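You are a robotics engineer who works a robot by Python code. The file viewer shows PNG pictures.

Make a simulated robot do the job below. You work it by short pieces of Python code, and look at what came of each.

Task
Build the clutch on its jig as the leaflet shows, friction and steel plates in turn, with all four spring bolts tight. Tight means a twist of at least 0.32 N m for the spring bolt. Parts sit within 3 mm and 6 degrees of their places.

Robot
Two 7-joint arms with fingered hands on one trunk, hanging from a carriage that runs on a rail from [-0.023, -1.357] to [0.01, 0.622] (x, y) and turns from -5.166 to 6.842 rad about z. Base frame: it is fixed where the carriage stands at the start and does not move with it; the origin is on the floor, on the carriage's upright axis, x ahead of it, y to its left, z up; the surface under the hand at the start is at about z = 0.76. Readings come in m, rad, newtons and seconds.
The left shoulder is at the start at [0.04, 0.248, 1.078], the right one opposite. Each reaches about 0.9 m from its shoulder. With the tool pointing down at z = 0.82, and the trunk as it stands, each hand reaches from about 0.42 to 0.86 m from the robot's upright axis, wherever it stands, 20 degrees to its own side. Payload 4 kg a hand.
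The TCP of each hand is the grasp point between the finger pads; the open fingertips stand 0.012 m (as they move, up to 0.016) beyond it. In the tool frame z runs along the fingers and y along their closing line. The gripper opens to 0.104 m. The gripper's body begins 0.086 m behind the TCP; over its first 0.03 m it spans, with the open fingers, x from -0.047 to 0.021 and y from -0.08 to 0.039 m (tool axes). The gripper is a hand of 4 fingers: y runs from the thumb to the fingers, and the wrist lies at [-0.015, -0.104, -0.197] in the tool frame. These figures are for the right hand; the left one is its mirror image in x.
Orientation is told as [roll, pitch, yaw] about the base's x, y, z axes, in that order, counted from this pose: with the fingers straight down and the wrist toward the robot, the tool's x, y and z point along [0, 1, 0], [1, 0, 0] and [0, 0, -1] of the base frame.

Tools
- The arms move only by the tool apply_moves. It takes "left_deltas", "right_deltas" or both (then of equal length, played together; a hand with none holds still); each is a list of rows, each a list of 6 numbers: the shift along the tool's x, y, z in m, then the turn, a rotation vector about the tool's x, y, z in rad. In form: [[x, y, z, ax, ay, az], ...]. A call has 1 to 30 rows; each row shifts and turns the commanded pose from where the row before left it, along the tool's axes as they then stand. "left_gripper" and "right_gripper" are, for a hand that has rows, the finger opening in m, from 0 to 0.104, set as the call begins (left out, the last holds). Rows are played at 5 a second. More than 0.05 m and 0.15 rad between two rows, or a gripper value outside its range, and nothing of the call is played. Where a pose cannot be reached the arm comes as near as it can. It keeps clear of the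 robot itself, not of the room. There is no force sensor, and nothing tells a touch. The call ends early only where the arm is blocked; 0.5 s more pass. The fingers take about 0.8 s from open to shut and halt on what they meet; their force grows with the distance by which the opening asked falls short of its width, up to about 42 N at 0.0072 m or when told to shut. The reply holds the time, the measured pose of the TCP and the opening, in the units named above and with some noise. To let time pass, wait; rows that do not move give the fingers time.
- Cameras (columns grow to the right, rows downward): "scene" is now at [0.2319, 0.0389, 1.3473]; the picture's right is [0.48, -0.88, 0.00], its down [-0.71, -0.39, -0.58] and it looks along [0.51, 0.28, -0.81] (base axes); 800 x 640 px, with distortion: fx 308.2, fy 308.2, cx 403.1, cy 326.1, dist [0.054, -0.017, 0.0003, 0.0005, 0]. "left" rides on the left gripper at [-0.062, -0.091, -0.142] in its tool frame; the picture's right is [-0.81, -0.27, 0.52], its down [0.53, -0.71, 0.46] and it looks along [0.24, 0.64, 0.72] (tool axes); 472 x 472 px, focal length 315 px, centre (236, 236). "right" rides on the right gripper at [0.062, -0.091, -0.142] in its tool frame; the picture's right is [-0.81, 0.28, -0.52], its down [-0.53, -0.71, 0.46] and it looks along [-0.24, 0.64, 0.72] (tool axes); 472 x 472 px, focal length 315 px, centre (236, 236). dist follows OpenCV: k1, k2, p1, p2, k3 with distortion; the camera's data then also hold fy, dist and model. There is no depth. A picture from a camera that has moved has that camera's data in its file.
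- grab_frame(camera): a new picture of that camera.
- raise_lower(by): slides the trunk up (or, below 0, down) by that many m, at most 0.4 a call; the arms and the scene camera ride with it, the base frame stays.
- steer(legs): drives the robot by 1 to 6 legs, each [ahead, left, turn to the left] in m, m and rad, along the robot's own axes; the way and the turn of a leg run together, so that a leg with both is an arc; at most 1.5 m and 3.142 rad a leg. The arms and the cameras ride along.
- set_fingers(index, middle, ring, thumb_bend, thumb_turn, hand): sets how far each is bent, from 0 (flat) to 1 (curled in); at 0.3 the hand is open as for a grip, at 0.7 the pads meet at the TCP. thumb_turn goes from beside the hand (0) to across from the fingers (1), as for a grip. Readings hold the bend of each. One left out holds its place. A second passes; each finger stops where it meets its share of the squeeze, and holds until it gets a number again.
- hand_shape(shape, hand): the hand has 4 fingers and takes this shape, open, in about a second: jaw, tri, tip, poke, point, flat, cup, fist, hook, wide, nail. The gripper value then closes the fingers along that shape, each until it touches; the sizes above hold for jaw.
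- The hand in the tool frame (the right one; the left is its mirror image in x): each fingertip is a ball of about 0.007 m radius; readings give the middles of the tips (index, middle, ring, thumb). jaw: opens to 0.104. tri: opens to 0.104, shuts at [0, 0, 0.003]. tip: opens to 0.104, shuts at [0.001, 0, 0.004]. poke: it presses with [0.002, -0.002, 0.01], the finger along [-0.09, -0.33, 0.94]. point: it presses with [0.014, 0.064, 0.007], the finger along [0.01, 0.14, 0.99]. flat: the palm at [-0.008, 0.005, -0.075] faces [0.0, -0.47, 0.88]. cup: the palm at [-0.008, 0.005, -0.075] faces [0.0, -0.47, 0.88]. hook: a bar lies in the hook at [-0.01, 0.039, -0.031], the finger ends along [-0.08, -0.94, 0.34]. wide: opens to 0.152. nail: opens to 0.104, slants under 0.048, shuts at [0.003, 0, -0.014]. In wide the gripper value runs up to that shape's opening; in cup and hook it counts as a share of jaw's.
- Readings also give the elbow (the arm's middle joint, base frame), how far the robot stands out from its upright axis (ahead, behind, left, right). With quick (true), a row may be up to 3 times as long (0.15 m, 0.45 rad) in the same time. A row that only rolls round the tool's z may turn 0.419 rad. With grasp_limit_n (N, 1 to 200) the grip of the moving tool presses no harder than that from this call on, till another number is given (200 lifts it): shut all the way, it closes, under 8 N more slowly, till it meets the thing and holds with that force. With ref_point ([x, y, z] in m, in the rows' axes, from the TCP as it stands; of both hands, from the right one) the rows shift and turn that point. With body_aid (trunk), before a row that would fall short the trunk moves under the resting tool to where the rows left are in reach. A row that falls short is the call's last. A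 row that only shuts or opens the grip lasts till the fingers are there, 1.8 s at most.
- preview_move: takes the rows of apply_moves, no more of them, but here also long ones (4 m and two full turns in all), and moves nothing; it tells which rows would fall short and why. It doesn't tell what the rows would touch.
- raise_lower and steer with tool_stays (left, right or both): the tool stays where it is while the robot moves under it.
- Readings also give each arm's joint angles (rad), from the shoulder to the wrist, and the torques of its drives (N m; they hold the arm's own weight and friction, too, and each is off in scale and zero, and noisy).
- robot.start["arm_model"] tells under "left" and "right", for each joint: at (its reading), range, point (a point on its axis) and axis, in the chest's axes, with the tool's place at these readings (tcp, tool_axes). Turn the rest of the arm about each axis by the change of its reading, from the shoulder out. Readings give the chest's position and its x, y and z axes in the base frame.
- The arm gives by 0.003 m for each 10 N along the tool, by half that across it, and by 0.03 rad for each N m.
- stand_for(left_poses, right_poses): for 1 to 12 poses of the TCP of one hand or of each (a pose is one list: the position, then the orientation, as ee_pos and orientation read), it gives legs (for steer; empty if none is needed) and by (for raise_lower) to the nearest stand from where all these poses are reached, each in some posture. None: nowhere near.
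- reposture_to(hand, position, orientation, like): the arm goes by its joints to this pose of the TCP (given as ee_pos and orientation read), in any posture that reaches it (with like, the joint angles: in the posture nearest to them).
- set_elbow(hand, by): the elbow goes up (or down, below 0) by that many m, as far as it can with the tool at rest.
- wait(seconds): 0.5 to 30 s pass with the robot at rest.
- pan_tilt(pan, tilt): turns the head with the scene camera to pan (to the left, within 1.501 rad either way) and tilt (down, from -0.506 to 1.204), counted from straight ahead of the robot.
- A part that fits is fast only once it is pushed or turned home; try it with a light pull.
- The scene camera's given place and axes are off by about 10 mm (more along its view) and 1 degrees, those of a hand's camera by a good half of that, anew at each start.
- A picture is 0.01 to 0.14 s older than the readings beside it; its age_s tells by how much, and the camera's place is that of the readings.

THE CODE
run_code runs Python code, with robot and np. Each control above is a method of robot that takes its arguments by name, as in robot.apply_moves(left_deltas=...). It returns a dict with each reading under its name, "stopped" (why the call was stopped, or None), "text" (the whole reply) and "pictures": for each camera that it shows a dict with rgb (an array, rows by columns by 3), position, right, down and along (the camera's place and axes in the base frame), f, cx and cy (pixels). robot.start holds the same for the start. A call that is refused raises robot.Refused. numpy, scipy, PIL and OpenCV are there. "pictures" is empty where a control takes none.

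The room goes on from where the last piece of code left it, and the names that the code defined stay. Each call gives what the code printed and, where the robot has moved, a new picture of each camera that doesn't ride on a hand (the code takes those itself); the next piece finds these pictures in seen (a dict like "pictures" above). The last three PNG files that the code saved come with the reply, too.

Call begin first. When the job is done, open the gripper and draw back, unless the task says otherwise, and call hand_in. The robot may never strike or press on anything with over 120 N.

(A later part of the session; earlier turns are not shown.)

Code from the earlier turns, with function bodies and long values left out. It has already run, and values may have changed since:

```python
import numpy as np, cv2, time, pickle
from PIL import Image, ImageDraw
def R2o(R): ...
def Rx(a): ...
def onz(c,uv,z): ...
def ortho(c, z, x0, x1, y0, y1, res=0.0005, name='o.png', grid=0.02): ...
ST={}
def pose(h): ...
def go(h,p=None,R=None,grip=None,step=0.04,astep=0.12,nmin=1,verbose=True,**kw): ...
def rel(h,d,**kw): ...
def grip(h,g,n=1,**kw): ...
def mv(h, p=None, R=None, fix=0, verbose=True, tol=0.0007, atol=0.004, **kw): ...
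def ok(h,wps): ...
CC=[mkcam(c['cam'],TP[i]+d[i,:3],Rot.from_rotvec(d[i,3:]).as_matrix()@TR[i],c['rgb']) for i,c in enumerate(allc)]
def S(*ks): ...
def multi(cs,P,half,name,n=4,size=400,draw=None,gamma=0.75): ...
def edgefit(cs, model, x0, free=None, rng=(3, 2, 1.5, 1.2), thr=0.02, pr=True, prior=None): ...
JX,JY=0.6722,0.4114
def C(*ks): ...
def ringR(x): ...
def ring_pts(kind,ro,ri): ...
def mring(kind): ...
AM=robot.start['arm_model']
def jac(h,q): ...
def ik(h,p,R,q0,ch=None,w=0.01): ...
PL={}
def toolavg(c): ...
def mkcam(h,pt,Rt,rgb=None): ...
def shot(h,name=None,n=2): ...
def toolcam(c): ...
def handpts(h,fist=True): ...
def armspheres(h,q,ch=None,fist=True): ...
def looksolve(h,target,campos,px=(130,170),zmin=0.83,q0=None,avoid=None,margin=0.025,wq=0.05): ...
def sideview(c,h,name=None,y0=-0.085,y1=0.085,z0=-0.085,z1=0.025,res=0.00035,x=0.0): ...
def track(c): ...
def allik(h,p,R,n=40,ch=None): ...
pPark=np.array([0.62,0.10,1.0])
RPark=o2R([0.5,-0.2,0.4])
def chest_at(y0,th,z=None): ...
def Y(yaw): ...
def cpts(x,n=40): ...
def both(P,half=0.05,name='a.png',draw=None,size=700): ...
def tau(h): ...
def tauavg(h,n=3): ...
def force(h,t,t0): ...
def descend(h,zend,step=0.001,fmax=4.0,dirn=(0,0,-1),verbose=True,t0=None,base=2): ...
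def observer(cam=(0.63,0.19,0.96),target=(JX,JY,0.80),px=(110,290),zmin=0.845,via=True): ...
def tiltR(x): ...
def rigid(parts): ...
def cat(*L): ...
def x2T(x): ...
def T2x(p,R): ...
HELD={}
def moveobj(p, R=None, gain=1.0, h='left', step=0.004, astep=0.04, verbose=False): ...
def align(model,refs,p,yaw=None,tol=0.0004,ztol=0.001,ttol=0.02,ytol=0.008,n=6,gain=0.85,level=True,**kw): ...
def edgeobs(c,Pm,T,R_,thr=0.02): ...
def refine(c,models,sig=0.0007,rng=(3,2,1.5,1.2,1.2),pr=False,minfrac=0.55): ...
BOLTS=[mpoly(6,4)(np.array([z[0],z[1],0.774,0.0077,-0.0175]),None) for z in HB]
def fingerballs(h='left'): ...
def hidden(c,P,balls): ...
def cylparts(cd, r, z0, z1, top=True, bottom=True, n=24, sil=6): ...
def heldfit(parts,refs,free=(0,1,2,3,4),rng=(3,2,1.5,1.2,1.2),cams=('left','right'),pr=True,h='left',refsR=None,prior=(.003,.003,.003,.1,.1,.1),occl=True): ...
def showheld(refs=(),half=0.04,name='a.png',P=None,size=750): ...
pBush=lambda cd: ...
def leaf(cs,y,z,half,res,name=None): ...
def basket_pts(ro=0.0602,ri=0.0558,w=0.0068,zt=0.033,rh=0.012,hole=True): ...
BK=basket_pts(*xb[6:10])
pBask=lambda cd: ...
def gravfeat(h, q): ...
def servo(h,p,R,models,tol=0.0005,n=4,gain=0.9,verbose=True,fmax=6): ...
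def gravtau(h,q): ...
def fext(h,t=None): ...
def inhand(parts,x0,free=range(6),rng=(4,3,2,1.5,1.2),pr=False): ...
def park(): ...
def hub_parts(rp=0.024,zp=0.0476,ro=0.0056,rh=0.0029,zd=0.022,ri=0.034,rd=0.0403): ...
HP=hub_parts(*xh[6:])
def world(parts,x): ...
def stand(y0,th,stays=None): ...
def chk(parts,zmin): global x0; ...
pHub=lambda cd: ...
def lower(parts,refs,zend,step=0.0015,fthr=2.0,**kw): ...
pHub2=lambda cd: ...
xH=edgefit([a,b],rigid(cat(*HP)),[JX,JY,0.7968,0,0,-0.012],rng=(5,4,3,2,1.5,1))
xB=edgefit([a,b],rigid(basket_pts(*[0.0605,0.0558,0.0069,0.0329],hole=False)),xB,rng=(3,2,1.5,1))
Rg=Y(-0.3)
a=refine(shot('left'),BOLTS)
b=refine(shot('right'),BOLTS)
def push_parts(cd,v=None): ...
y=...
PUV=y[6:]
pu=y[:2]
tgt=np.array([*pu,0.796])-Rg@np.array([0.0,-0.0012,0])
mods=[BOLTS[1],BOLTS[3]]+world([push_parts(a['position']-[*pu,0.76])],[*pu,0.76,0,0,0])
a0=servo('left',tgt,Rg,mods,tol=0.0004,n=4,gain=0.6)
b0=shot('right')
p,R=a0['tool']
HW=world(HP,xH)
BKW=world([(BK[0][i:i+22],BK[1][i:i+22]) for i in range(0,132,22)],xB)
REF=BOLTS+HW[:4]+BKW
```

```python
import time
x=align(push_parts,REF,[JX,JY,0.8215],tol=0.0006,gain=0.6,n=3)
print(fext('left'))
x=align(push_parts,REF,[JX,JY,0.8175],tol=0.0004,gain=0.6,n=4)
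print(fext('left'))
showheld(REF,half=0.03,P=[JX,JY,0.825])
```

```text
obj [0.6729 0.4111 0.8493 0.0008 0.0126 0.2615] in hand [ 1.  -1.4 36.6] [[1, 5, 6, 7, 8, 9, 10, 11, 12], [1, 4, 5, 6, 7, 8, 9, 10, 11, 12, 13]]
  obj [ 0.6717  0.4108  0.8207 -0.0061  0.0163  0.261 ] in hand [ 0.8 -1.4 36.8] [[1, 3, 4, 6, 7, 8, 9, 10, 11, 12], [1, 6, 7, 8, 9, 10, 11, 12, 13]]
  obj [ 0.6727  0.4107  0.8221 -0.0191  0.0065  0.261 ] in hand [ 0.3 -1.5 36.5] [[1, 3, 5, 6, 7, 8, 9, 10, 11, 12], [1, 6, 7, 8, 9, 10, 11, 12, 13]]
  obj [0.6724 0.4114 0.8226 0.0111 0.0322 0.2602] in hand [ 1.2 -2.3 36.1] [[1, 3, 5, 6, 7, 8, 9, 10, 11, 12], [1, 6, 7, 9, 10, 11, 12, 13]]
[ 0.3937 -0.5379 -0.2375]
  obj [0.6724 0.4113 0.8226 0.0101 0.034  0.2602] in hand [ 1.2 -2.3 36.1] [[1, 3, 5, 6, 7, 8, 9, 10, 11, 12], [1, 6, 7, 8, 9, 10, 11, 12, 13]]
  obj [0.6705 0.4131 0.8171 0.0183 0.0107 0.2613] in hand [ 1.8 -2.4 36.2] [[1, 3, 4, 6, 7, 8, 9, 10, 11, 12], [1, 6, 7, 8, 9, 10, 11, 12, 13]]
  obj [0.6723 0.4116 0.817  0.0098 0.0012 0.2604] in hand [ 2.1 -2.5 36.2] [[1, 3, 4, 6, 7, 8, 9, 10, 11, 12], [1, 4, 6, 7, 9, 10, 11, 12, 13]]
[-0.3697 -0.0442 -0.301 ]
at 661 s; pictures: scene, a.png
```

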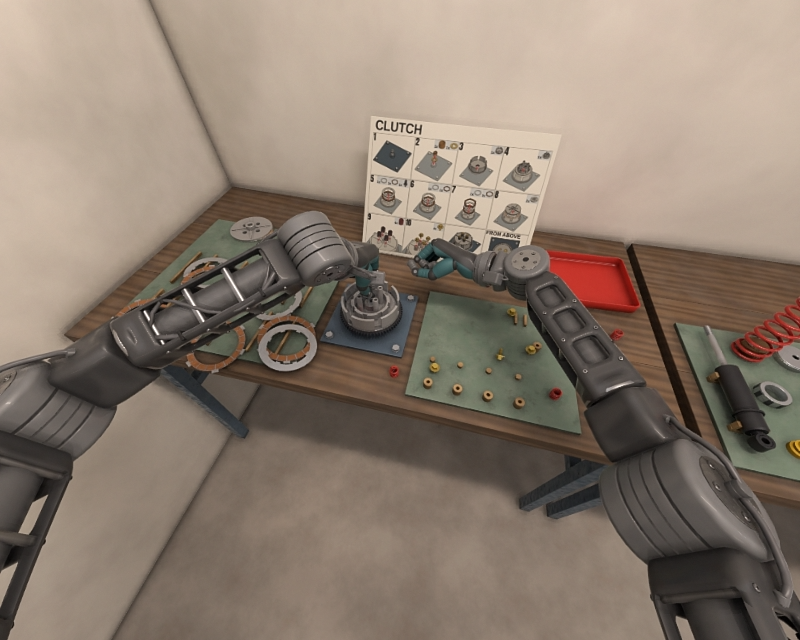

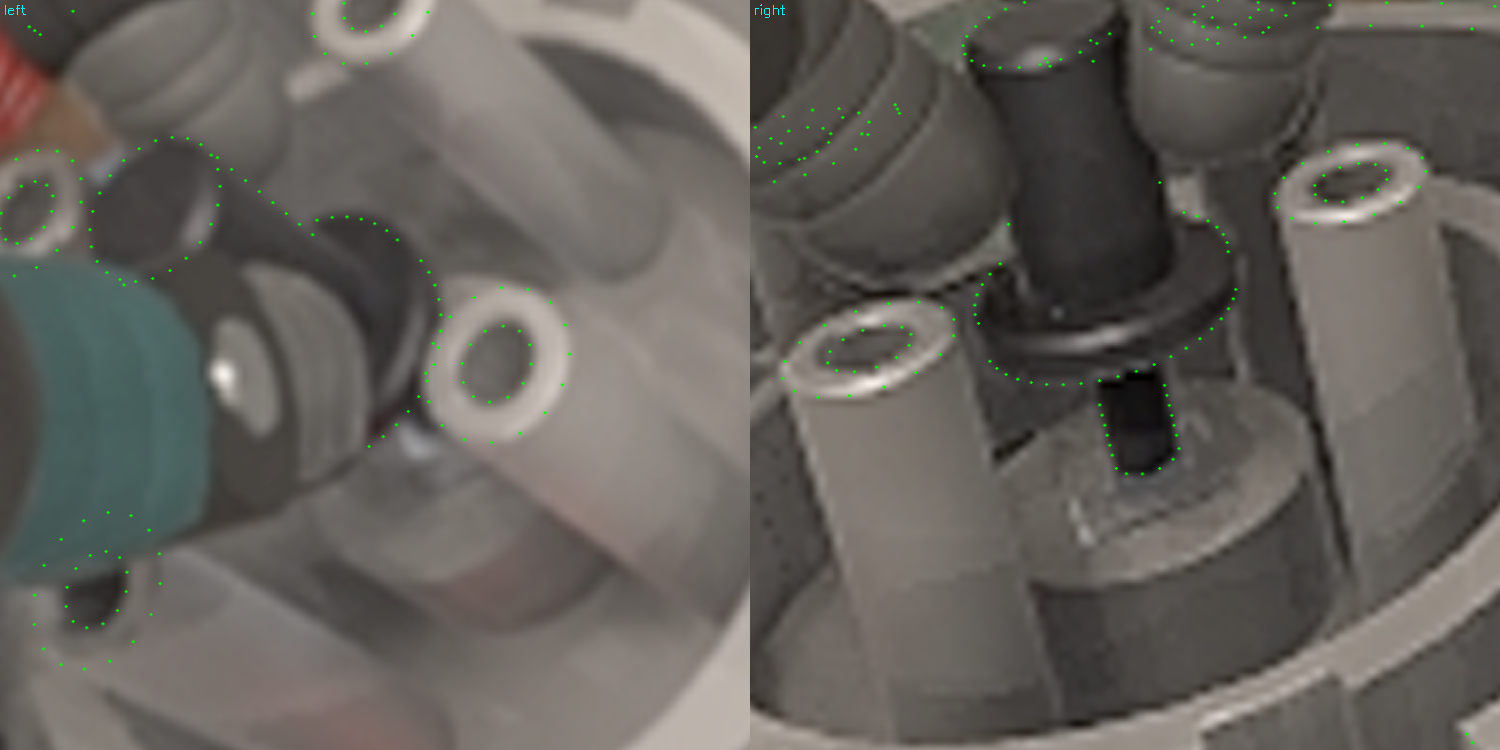

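```python
t=lower(push_parts,REF,0.8105,step=0.0012)
showheld(REF,half=0.03,P=[JX,JY,0.825])
```

```text
[ 0.6728  0.4111  0.8156 -0.0018 -0.0172  0.2605] [ 0.4 -0.1 -0.6] [ 1.7 -2.  36.5]
[ 0.6726  0.4121  0.814   0.0283 -0.016   0.2608] [-0.1 -0.1 -0.4] [ 2.7 -2.2 36.3]
[ 0.6726  0.4118  0.8125  0.0171 -0.0177  0.261 ] [-0.9  0.3  0.4] [ 2.4 -1.9 36.6]
[ 0.6727  0.4138  0.8121  0.0894 -0.0089  0.2609] [ 0.1 -0.1 -0.1] [ 5.2 -2.1 36.6]
[ 0.6727  0.4133  0.8109  0.0739 -0.0112  0.2612] [-0.1  0.1 -0.6] [ 4.7 -2.1 36.7]
at 664 s; pictures: scene, a.png
```

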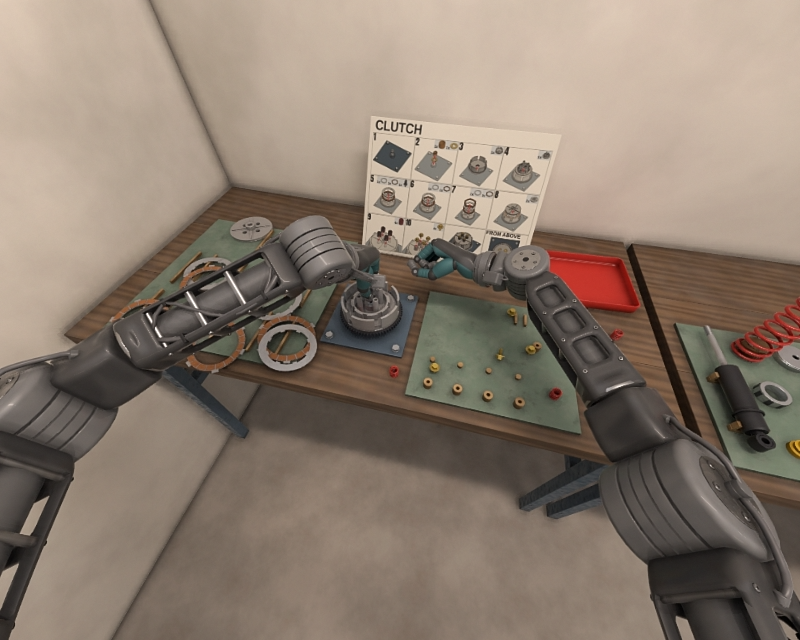

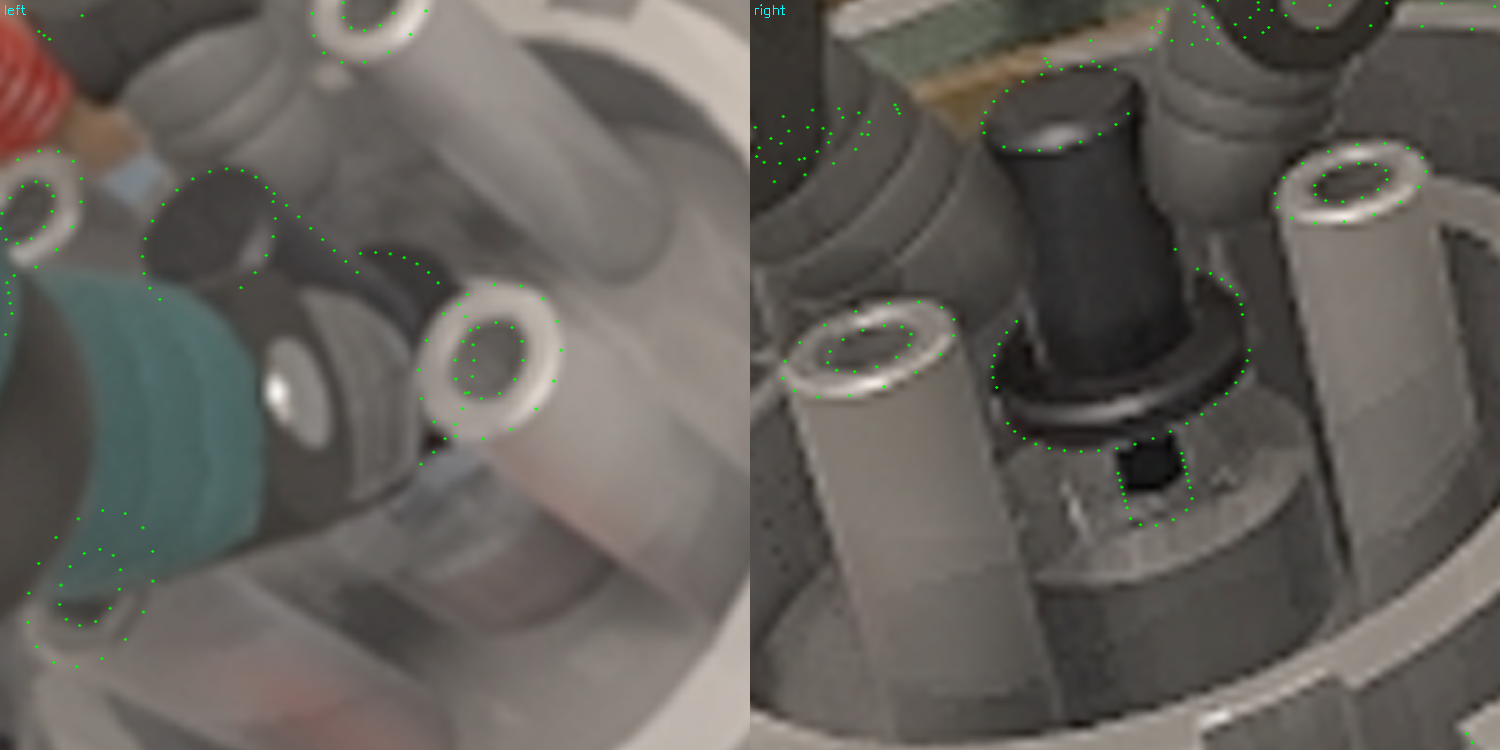

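```python
print(pose('left')[0],HELD['cs'][0]['tool'][0])
def push2(cd):
    P,T=push_parts(cd); k=P[:,2]>0.0125; return P[k],T[k]
x=heldfit(push2,REF); 
t=lower(push2,REF,0.8045,step=0.0012)
print(pose('left')[0])
showheld(REF,half=0.03,P=[JX,JY,0.825])
```

```text
[0.6714 0.4094 0.8478] [0.6711 0.4097 0.8477]
  obj [ 0.6727  0.4131  0.811   0.073  -0.0127  0.2613] in hand [ 4.5 -2.1 36.6] [[1, 3, 4, 6, 7, 8, 9, 10, 11, 12], [1, 6, 7, 9, 10, 11, 12]]
[ 0.6727  0.4133  0.8097  0.0751 -0.0158  0.2606] [-0.4 -0.2 -0.1] [ 4.7 -2.  36.7]
[ 0.6728  0.4123  0.8086  0.0496 -0.026   0.2611] [-0.7  0.1 -0. ] [ 3.6 -1.8 36.5]
[ 0.6729  0.4124  0.8076  0.0461 -0.003   0.2605] [-0.8  0.3  0.3] [ 3.3 -2.5 36.4]
[0.6728 0.4129 0.8063 0.0492 0.0258 0.2614] [-1.1  0.4  0.2] [ 3.6 -3.4 36.4]
[0.6729 0.4129 0.8046 0.0287 0.007  0.2605] [-0.9  0.2 -0. ] [ 2.9 -2.8 36.5]
[0.671  0.4106 0.8404]
at 666 s; pictures: scene, a.png
```

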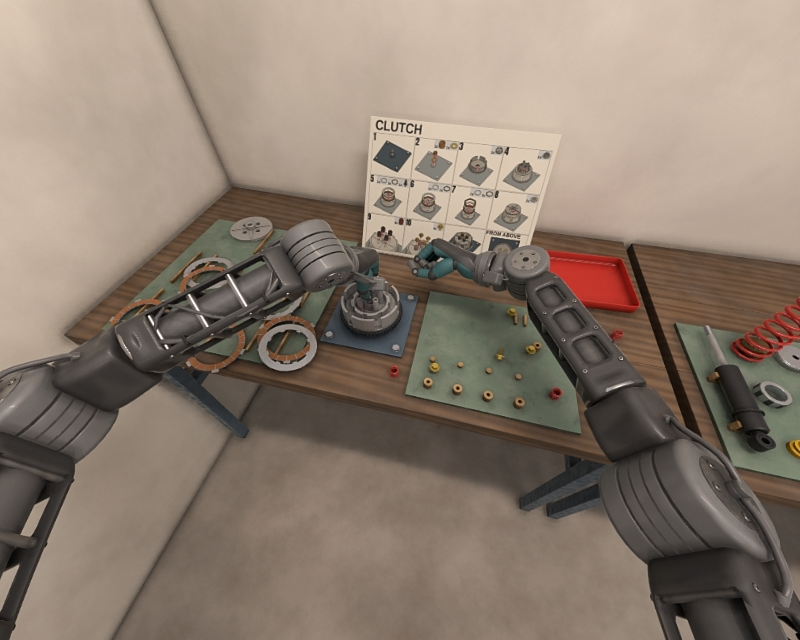

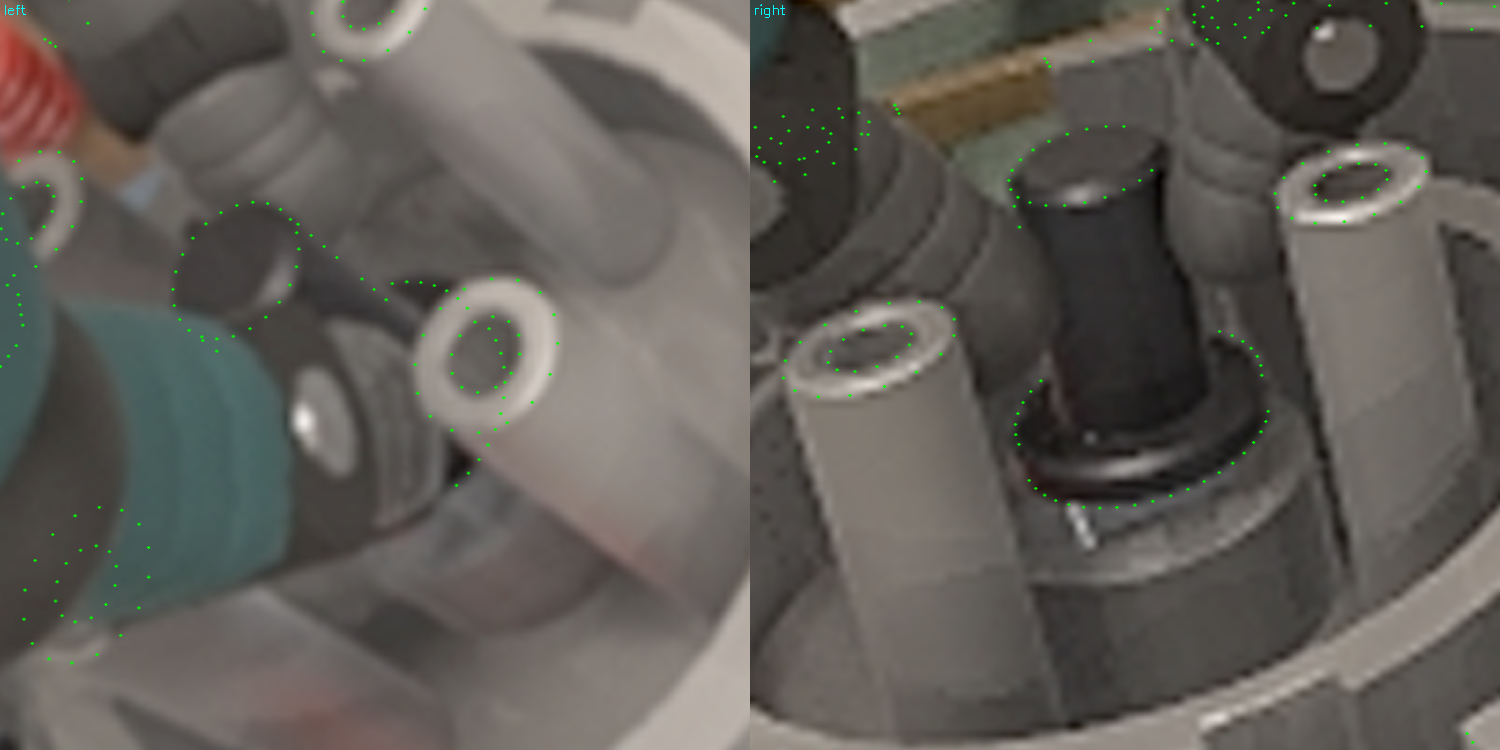

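```python
rel('left',[0.0004,0.0003,0],verbose=False)
t=lower(push2,REF,0.8008,step=0.001,fthr=1.8)
print(pose('left')[0])
showheld(REF,half=0.03,P=[JX,JY,0.825])
```

```text
[0.6724 0.4132 0.8027 0.0398 0.0329 0.261 ] [-1.3 -0.2  0.7] [ 3.6 -3.5 36.7]
[0.6725 0.4137 0.8026 0.0528 0.0315 0.2611] [ 0.  -0.3 -0.3] [ 4.  -3.5 36.6]
[0.6726 0.4136 0.8015 0.0489 0.0179 0.2608] [-0.6 -0.1 -0.2] [ 3.9 -3.1 36.7]
[0.6723 0.4139 0.8016 0.0727 0.0356 0.2611] [-1.  -0.6  2.2] [ 4.4 -3.9 35.9]
touch
[0.6715 0.4103 0.8368]
at 669 s; pictures: scene, a.png
```

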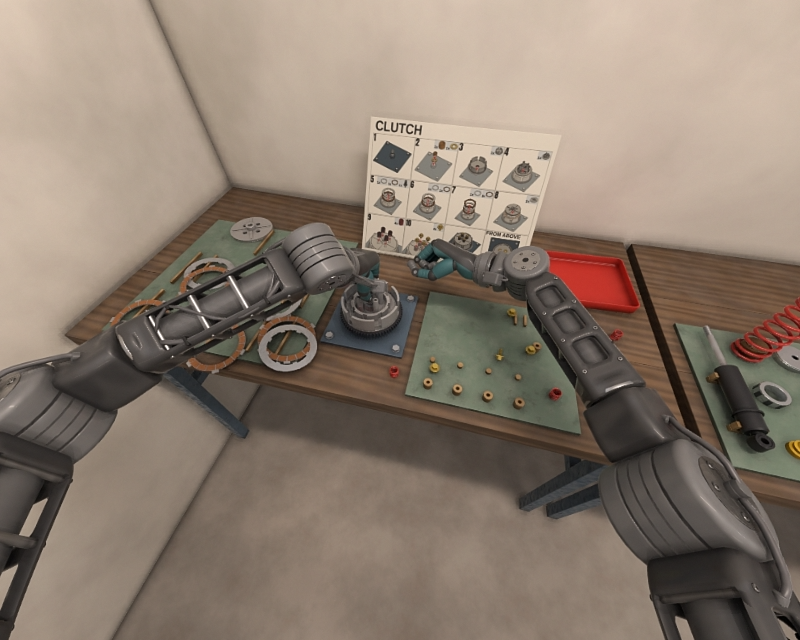

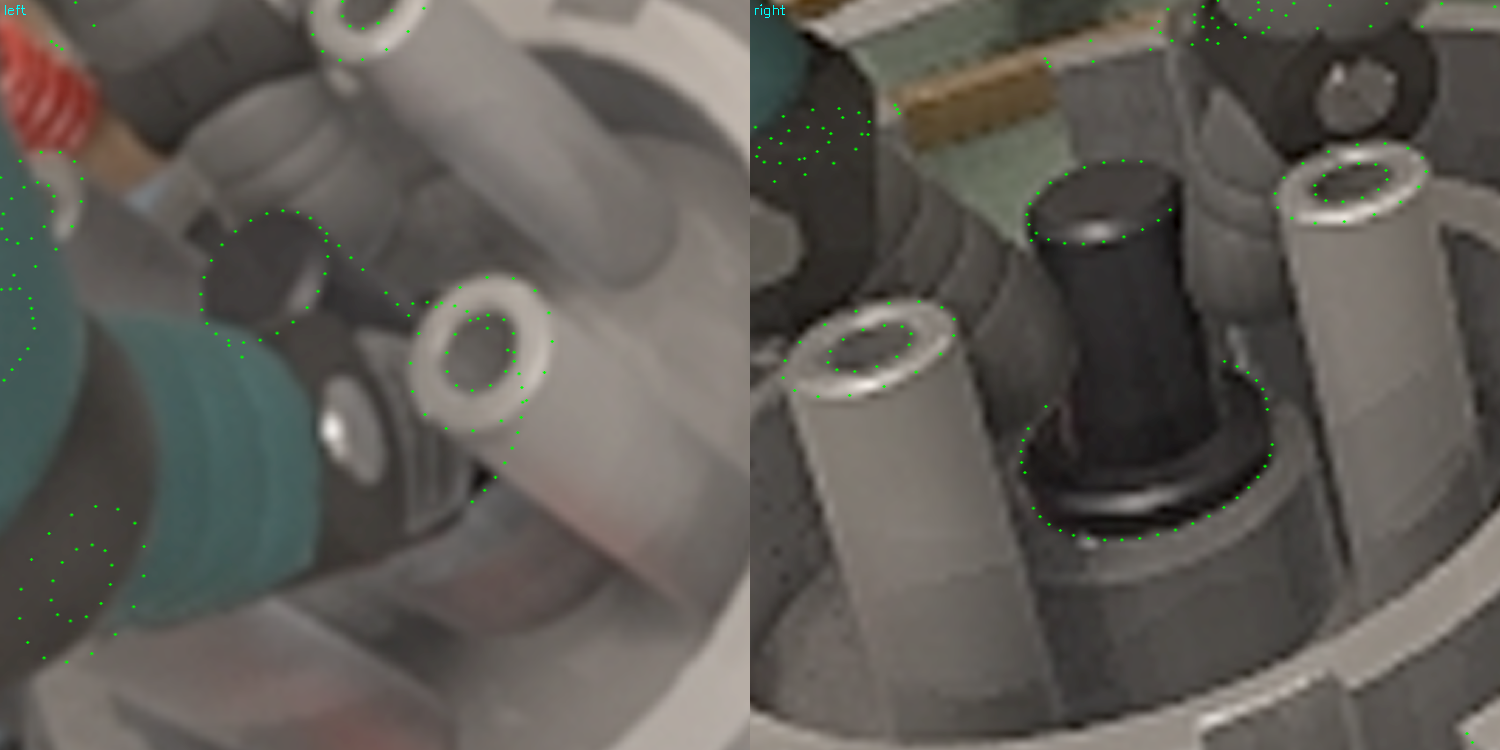

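```python
rel('left',[0,0,0.0006],verbose=False)
grip('left',0.018,n=2); print(fext('left'))
rel('left',[0,0,0.012],step=0.004); print(fext('left'))
rel('left',[0,0,0.04],step=0.012); print(fext('left'))
a,b=both([JX,JY,0.825],half=0.07,size=800)
```

```text
left p [0.6714 0.4103 0.8367] o [-0.029 -0.099 -0.037] gap 0.0168 err mm [-0.3 -0.6 -1.3] mrad [-1. -2. -1.] t 670.4
[-0.0045  0.0309  0.2095]
left p [0.6722 0.4079 0.8502] o [-0.029 -0.099 -0.037] gap 0.0165 err mm [ 0.5 -3.   0.2] mrad [-1. -2. -1.] t 671.5
[-0.0077 -0.069   0.0815]
left p [0.6717 0.4103 0.8896] o [-0.03  -0.099 -0.037] gap 0.0165 err mm [ 0.  -0.6 -0.4] mrad [-2. -2. -1.] t 672.6
[ 0.6213 -0.2497 -0.3004]
at 673 s; pictures: scene, a.png
```

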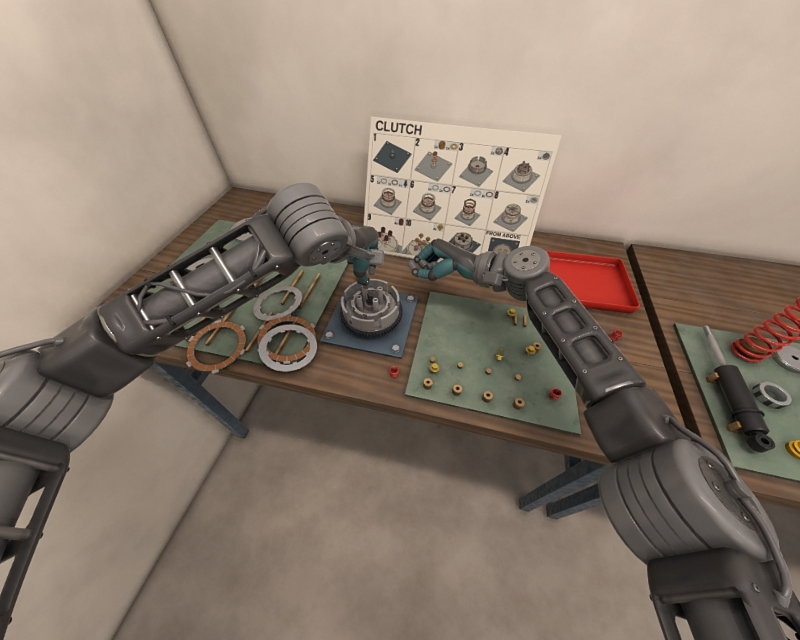

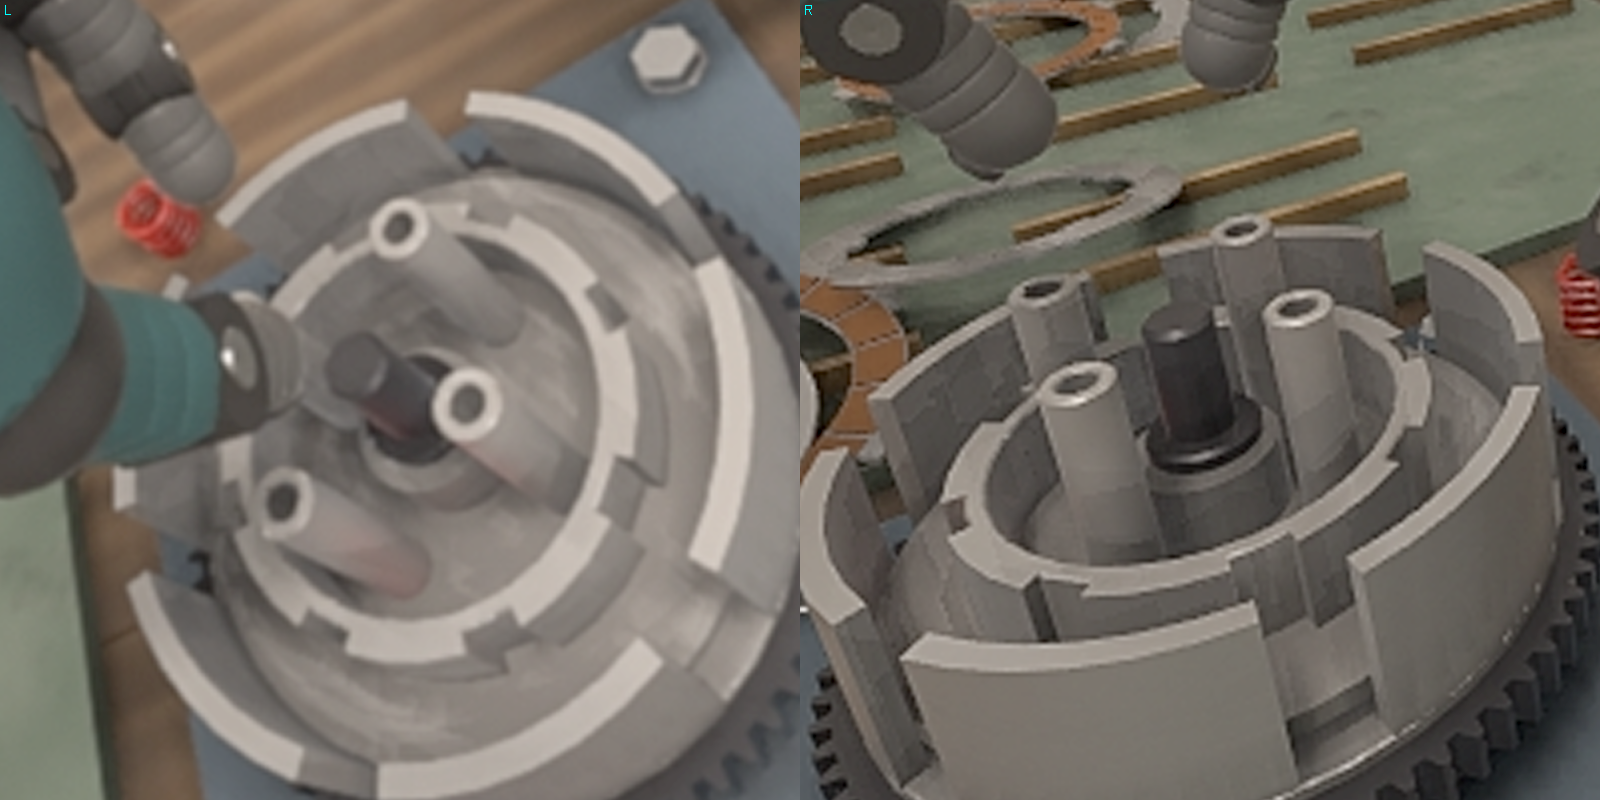

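```python
print(list(CC.keys()))
for k,c in CC.items():
    if c['cam']=='left': 
        t=onz(c,[236,236],0.77); print(k,np.round(c['position'],2),np.round(t,2),end=' | ')
print(); print(PL)
import inspect
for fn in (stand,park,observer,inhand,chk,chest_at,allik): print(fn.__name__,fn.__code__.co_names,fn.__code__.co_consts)
```

```text
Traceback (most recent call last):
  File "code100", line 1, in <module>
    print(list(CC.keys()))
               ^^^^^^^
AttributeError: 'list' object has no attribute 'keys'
at 673 s; pictures: none, as the robot has not moved
```

```python
for k,c in enumerate(CC):
    t=onz(c,[236,236],0.77); print(k,c['cam'][0],np.round(c['position'],2),np.round(t[:2],2),end=' | ')
print(); print(PL)
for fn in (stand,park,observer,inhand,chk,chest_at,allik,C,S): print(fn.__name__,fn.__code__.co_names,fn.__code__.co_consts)
print(pPark,R2o(RPark))
```

```text
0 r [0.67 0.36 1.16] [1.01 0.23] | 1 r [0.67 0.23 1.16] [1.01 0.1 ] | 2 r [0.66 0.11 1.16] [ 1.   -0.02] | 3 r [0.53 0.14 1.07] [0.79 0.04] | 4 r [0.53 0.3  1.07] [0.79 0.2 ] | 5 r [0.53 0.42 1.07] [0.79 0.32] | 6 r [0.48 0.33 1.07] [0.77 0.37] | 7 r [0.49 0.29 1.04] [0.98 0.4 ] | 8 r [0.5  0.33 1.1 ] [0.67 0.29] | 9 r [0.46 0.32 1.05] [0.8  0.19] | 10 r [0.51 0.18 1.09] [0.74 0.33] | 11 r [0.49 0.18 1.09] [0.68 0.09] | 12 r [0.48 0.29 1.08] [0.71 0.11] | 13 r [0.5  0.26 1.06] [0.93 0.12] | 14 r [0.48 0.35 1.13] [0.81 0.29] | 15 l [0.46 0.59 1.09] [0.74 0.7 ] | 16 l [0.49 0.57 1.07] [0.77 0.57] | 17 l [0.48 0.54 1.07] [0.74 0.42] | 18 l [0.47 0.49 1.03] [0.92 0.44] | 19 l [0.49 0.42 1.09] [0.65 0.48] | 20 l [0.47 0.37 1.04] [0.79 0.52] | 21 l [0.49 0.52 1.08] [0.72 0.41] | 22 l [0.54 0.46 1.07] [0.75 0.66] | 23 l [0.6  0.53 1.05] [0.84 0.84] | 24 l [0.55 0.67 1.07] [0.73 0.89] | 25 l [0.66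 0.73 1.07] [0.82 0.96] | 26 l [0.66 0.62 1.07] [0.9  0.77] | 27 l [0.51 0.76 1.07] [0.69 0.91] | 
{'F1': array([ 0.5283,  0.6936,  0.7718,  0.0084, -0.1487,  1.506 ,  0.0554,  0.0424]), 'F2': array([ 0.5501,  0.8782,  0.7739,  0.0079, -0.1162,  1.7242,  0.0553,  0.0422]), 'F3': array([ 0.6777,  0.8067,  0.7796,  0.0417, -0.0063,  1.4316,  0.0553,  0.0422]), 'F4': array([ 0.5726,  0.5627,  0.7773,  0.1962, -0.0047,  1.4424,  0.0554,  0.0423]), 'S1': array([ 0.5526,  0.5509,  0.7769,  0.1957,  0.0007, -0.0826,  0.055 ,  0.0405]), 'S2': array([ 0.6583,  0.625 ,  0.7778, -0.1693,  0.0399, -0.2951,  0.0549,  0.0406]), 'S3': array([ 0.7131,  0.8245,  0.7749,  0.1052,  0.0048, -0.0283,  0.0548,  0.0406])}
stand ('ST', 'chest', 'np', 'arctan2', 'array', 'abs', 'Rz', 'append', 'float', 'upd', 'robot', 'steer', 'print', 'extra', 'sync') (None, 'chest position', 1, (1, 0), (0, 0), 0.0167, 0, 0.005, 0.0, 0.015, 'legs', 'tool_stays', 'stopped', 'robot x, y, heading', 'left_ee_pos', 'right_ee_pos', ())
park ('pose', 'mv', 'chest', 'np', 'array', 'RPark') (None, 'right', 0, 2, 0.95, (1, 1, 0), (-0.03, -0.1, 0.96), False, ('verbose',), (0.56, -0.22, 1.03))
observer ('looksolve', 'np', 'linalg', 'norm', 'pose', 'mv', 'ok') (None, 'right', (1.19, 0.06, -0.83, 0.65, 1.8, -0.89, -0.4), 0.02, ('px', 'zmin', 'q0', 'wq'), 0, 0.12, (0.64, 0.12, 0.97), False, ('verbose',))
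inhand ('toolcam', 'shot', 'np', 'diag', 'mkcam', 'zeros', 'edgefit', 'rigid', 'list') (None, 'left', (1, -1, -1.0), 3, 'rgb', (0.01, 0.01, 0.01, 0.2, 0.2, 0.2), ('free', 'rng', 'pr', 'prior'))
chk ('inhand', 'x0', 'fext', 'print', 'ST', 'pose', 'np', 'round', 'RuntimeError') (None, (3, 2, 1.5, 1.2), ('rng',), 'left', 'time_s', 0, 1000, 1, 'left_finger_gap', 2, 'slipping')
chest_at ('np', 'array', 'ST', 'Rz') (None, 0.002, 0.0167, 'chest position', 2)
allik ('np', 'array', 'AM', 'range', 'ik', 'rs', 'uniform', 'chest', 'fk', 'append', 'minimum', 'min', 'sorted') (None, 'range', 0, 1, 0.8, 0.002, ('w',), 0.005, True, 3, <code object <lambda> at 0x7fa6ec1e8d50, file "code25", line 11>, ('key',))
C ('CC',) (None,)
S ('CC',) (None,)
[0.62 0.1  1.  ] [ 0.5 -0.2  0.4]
at 673 s; pictures: none, as the robot has not moved
```

```python
im1=ortho(CC[16],0.774,0.45,0.85,0.46,0.76,res=0.0004,name=None)
im2=ortho(CC[24],0.774,0.45,0.85,0.68,0.98,res=0.0004,name=None)
Image.fromarray(np.hstack([np.array(im2),np.array(im1)])).save('a.png')
```

```text
at 673 s; pictures: a.png
```

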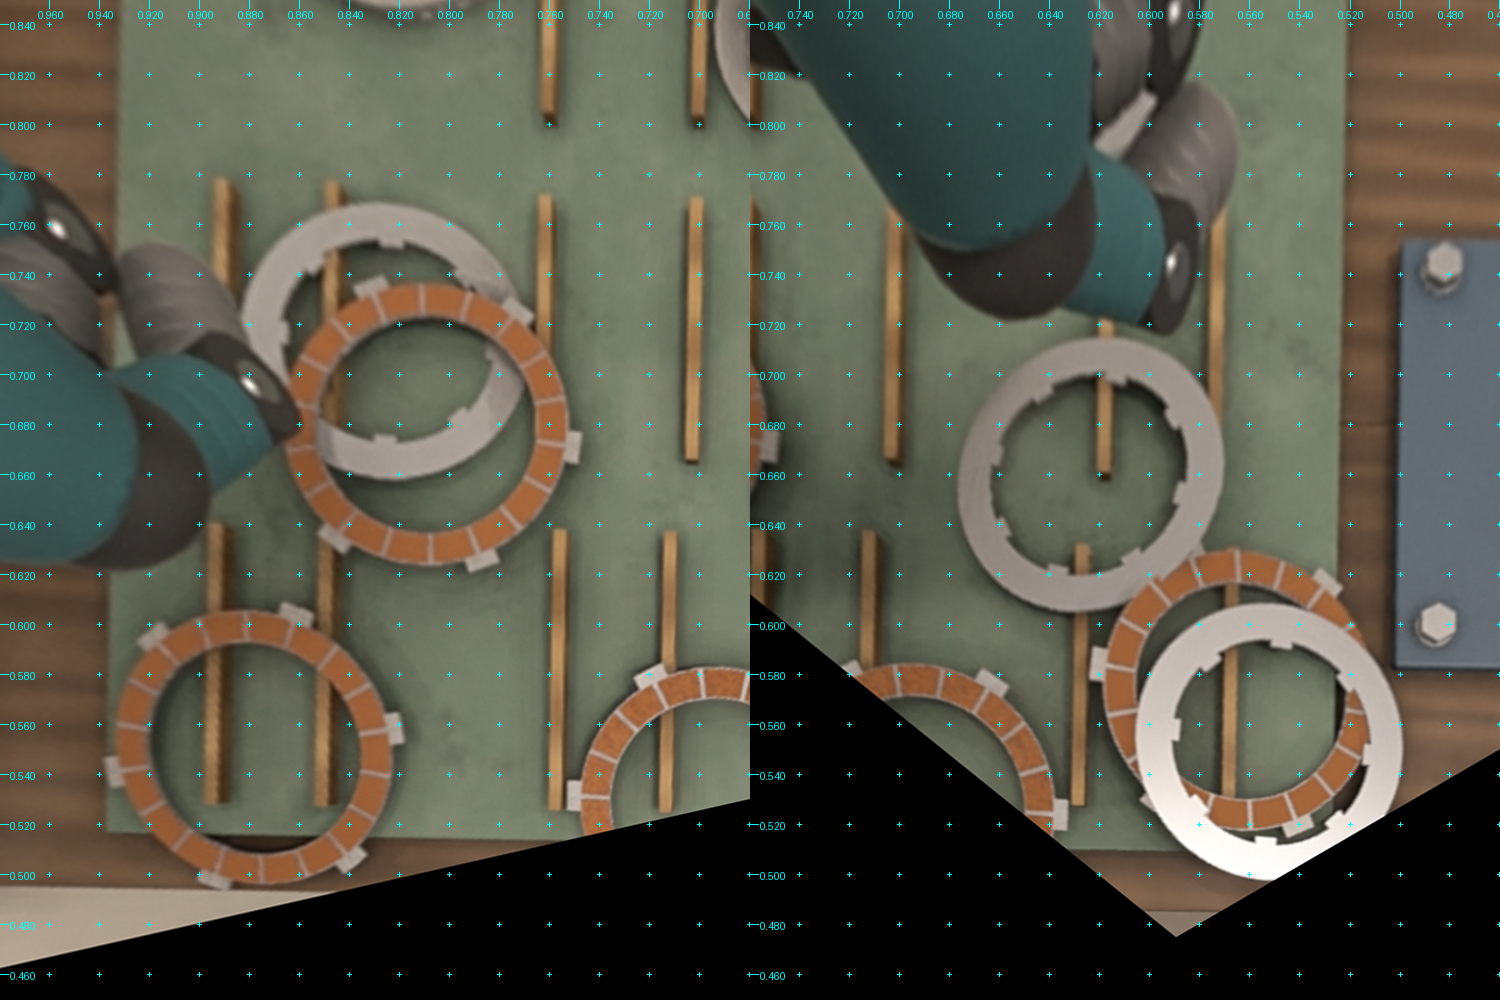

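```python
lib12='''
TH={'F':0.003,'S':0.002}
def ringgrip(x,kind,k,dz=0.0,pitch=0.0):
    # tool pose for a pinch across the ring at tab/tooth k; thumb outside; dz: ball centres above the mid plane; pitch>0: far side of the ring hangs lower in the hand
    a=k*(np.pi/3 if kind=='F' else np.pi/4); R=ringR(x); u=R@np.array([np.cos(a),np.sin(a),0]); n=R[:,2]
    rm=(0.060+0.04225)/2 if kind=='F' else (0.055+0.0383)/2
    g=np.array(x[:3])+u*rm+n*(-TH[kind]/2+dz)
    ty=-u;tz=-n;Rt=np.stack([np.cross(ty,tz),ty,tz],1)@Rx(-pitch)
    return g-Rt@np.array([0,-0.0012,0.0035]),Rt
def ringparts(kind):
    P,T=ring_pts(kind,*((0.0553,0.04225) if kind=='F' else (0.0549,0.0406)))
    return lambda cd:(P,T)
def ringworld(x,kind):
    P,T=ringparts(kind)(None);R=ringR(x);return x[:3]+P@R.T,T@R.T
def margin(h,q):
    rg=np.array(AM[h]['range']);return np.round(np.minimum(q-rg[:,0],rg[:,1]-q),2)
'''
open('lib12.py','w').write(lib12);exec(lib12)
q0=np.array(ST['left_joint angles'])
for k in range(6):
    p,R=ringgrip(PL['F3'],'F',k); print(k,p,R2o(R))
p,R=ringgrip(PL['F3'],'F',2); q,e=ik('left',p,R,q0); print(np.round(q,2),e,margin('left',q))
q=q0
for yaw in np.linspace(0,-1.58,6):
    q,e=ik('left',[JX,JY+0.051,0.83],Y(yaw),q); print(round(yaw,2),np.round(q,2),round(e,4),margin('left',q))
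print(ok('left',[([0.672,0.41,0.93],Y(0)),([JX,JY+0.051,0.9],Y(-1.58)),([JX,JY+0.051,0.83],Y(-1.58))]))
```

```text
0 [0.6846 0.8561 0.7837] [ 0.0004  0.0422 -1.71  ]
1 [0.6383 0.8374 0.7827] [ 0.0367  0.0207 -0.6624]
2 [0.6314 0.788  0.7806] [ 0.0364 -0.0214  0.384 ]
3 [0.6708 0.7573 0.7795] [-0.0004 -0.0422  1.4316]
4 [0.717  0.776  0.7806] [-0.0367 -0.0207  2.4791]
5 [0.724  0.8254 0.7827] [-0.0364  0.0214 -2.7576]
[ 1.14  1.2  -1.12  1.43  0.99 -1.07  0.67] 8.215431721175816e-06 [1.83 1.36 1.45 1.08 1.87 0.94 2.33]
0.0 [ 1.28  0.72 -1.13  1.55  0.9  -1.32  0.76] 0.0 [1.69 1.12 1.43 0.96 1.96 0.68 2.24]
-0.32 [ 1.25  0.75 -1.09  1.51  1.09 -1.2   0.37] 0.0 [1.71 1.15 1.48 1.   1.77 0.8  2.63]
-0.63 [ 1.24  0.73 -1.03  1.41  1.31 -1.18 -0.07] 0.0 [1.73 1.13 1.53 1.11 1.55 0.83 2.93]
-0.95 [ 1.24  0.67 -0.98  1.25  1.5  -1.27 -0.5 ] 0.0 [1.73 1.07 1.59 1.22 1.37 0.74 2.5 ]
-1.26 [ 1.28  0.57 -0.95  1.05  1.62 -1.42 -0.9 ] 0.0 [1.69 0.97 1.62 1.01 1.24 0.58 2.1 ]
-1.58 [ 1.35  0.44 -0.95  0.78  1.68 -1.62 -1.28] 0.0 [1.61 0.84 1.62 0.74 1.18 0.39 1.72]
True
at 673 s; pictures: scene
```

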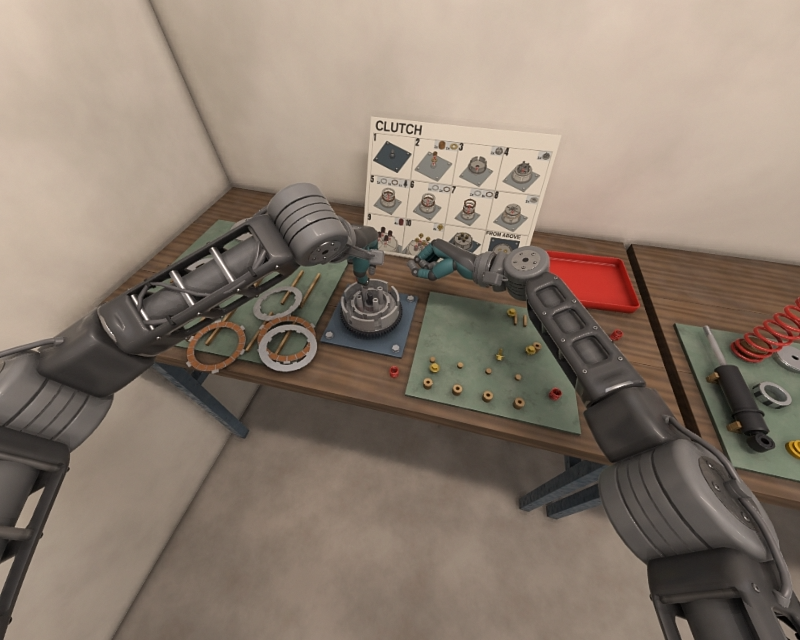

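```python
mv('left',[0.67,0.42,0.93],Y(0),verbose=False)
pg,Rg=ringgrip(PL['F3'],'F',2)
mv('left',pg+[0,0,0.10],Rg,grip=0.028)
a1=shot('left','F3a')
mv('left',pg+[0,0,0.03],Rg,step=0.02)
a2=shot('left','F3b'); print(ST['left_fingertips'])
x=edgefit([a1,a2,CC[24],CC[27]],mring('F'),PL['F3'],free=range(6)); print(PL['F3'])
multi([('a1',a1),('a2',a2)],x[:3],0.08,'a.png',n=2,size=800,draw=[ringworld(x,'F')[0]])
```

```text
left p [0.6257 0.7877 0.8806] o [ 0.036 -0.022  0.392] gap 0.0242 err mm [-5.7 -0.3  0. ] mrad [-0. -1.  8.] t 676.9
left p [0.6353 0.7903 0.8077] o [ 0.036 -0.024  0.383] gap 0.0242 err mm [ 3.9  2.3 -2.9] mrad [ 1. -3. -1.] t 678.6
[[0.0, 0.0193, 0.0041], [0.008, -0.0038, -0.0474], [0.0253, -0.0074, -0.0572], [0.0004, -0.0218, 0.0036]]
fit [ 0.6778  0.8069  0.7792  0.0434 -0.0055  1.4319  0.0553  0.0422] n 485 med 0.32
[ 0.6777  0.8067  0.7796  0.0417 -0.0063  1.4316  0.0553  0.0422]
at 679 s; pictures: scene, a.png
```

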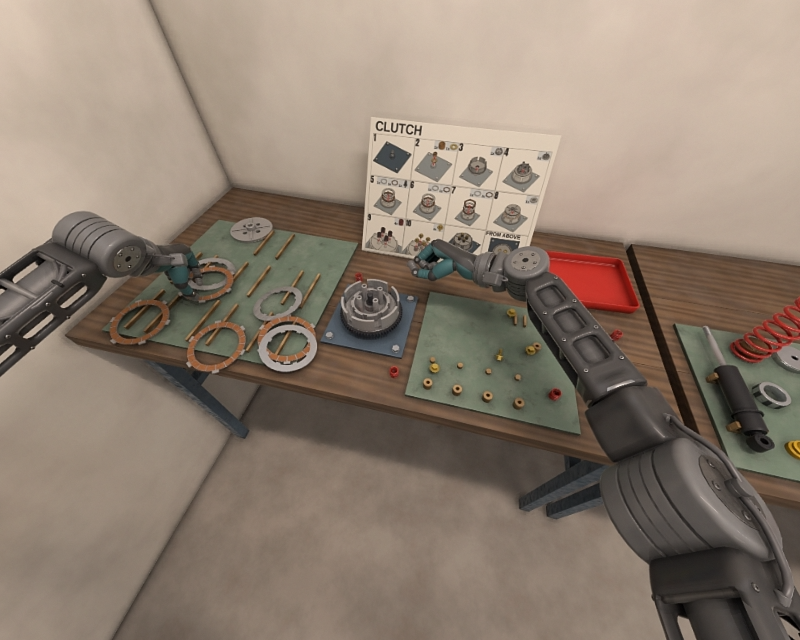

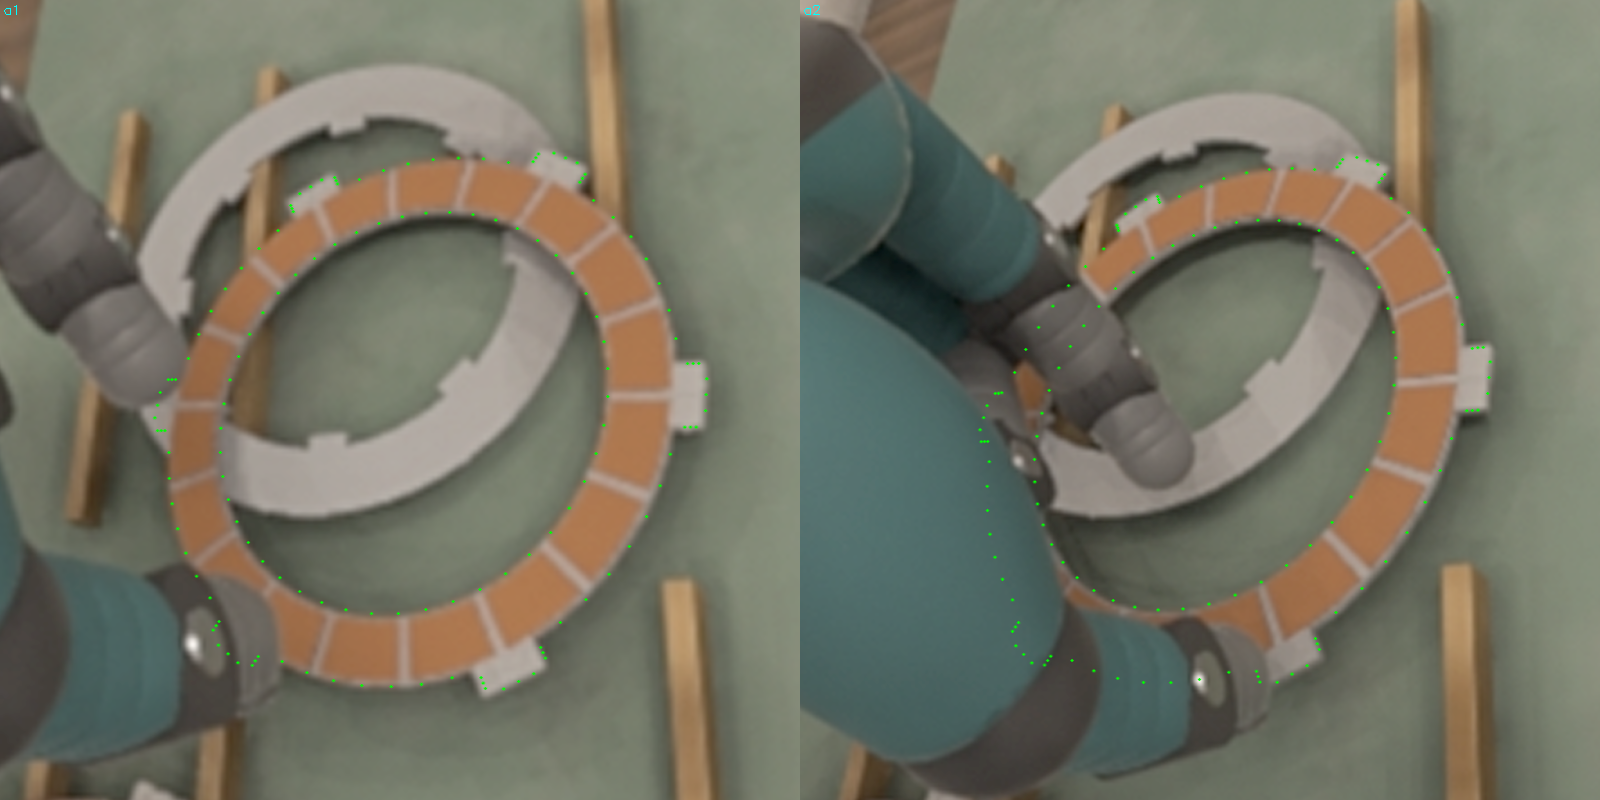

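```python
PL['F3']=x
def sectors(x,kind):
    P,T=ringworld(x,kind); n=6 if kind=='F' else 8
    return list(zip(np.split(P,n),np.split(T,n)))
pg,Rg=ringgrip(PL['F3'],'F',2,dz=0.0005); M=sectors(PL['F3'],'F'); print(pg)
c=servo('left',pg+[0,0,0.016],Rg,M,tol=0.001,n=2)
c=servo('left',pg+[0,0,0.004],Rg,M,tol=0.0006,n=3,gain=0.7)
print(c['use'])
multi([('a',c)],pg,0.06,'a.png',n=1,size=900,draw=[ringworld(PL['F3'],'F')[0]])
```

```text
[0.6315 0.7881 0.7807]
  servo err mm [ 3.9  2.2 11.2] mrad [-1. -3. -2.] F [ 1.2  0.1 -0.8]
  servo err mm [0.5 0.4 1.2] mrad [-1. -3. -2.] F [ 0.2 -0.1 -0. ]
  servo err mm [ 0.5  0.4 13.2] mrad [-1. -3. -2.] F [ 0.2 -0.1 -0. ]
  servo err mm [-0.7  0.6  3.8] mrad [-1. -3. -2.] F [0.1 0.1 0.4]
  servo err mm [-0.1 -0.7  1.3] mrad [-1. -3. -2.] F [-0.4 -0.1  0.7]
  servo err mm [-0.   0.1 -0.2] mrad [-1. -4. -2.] F [ 0.2  0.1 -0.1]
[2, 3, 4]
at 681 s; pictures: scene, a.png
```

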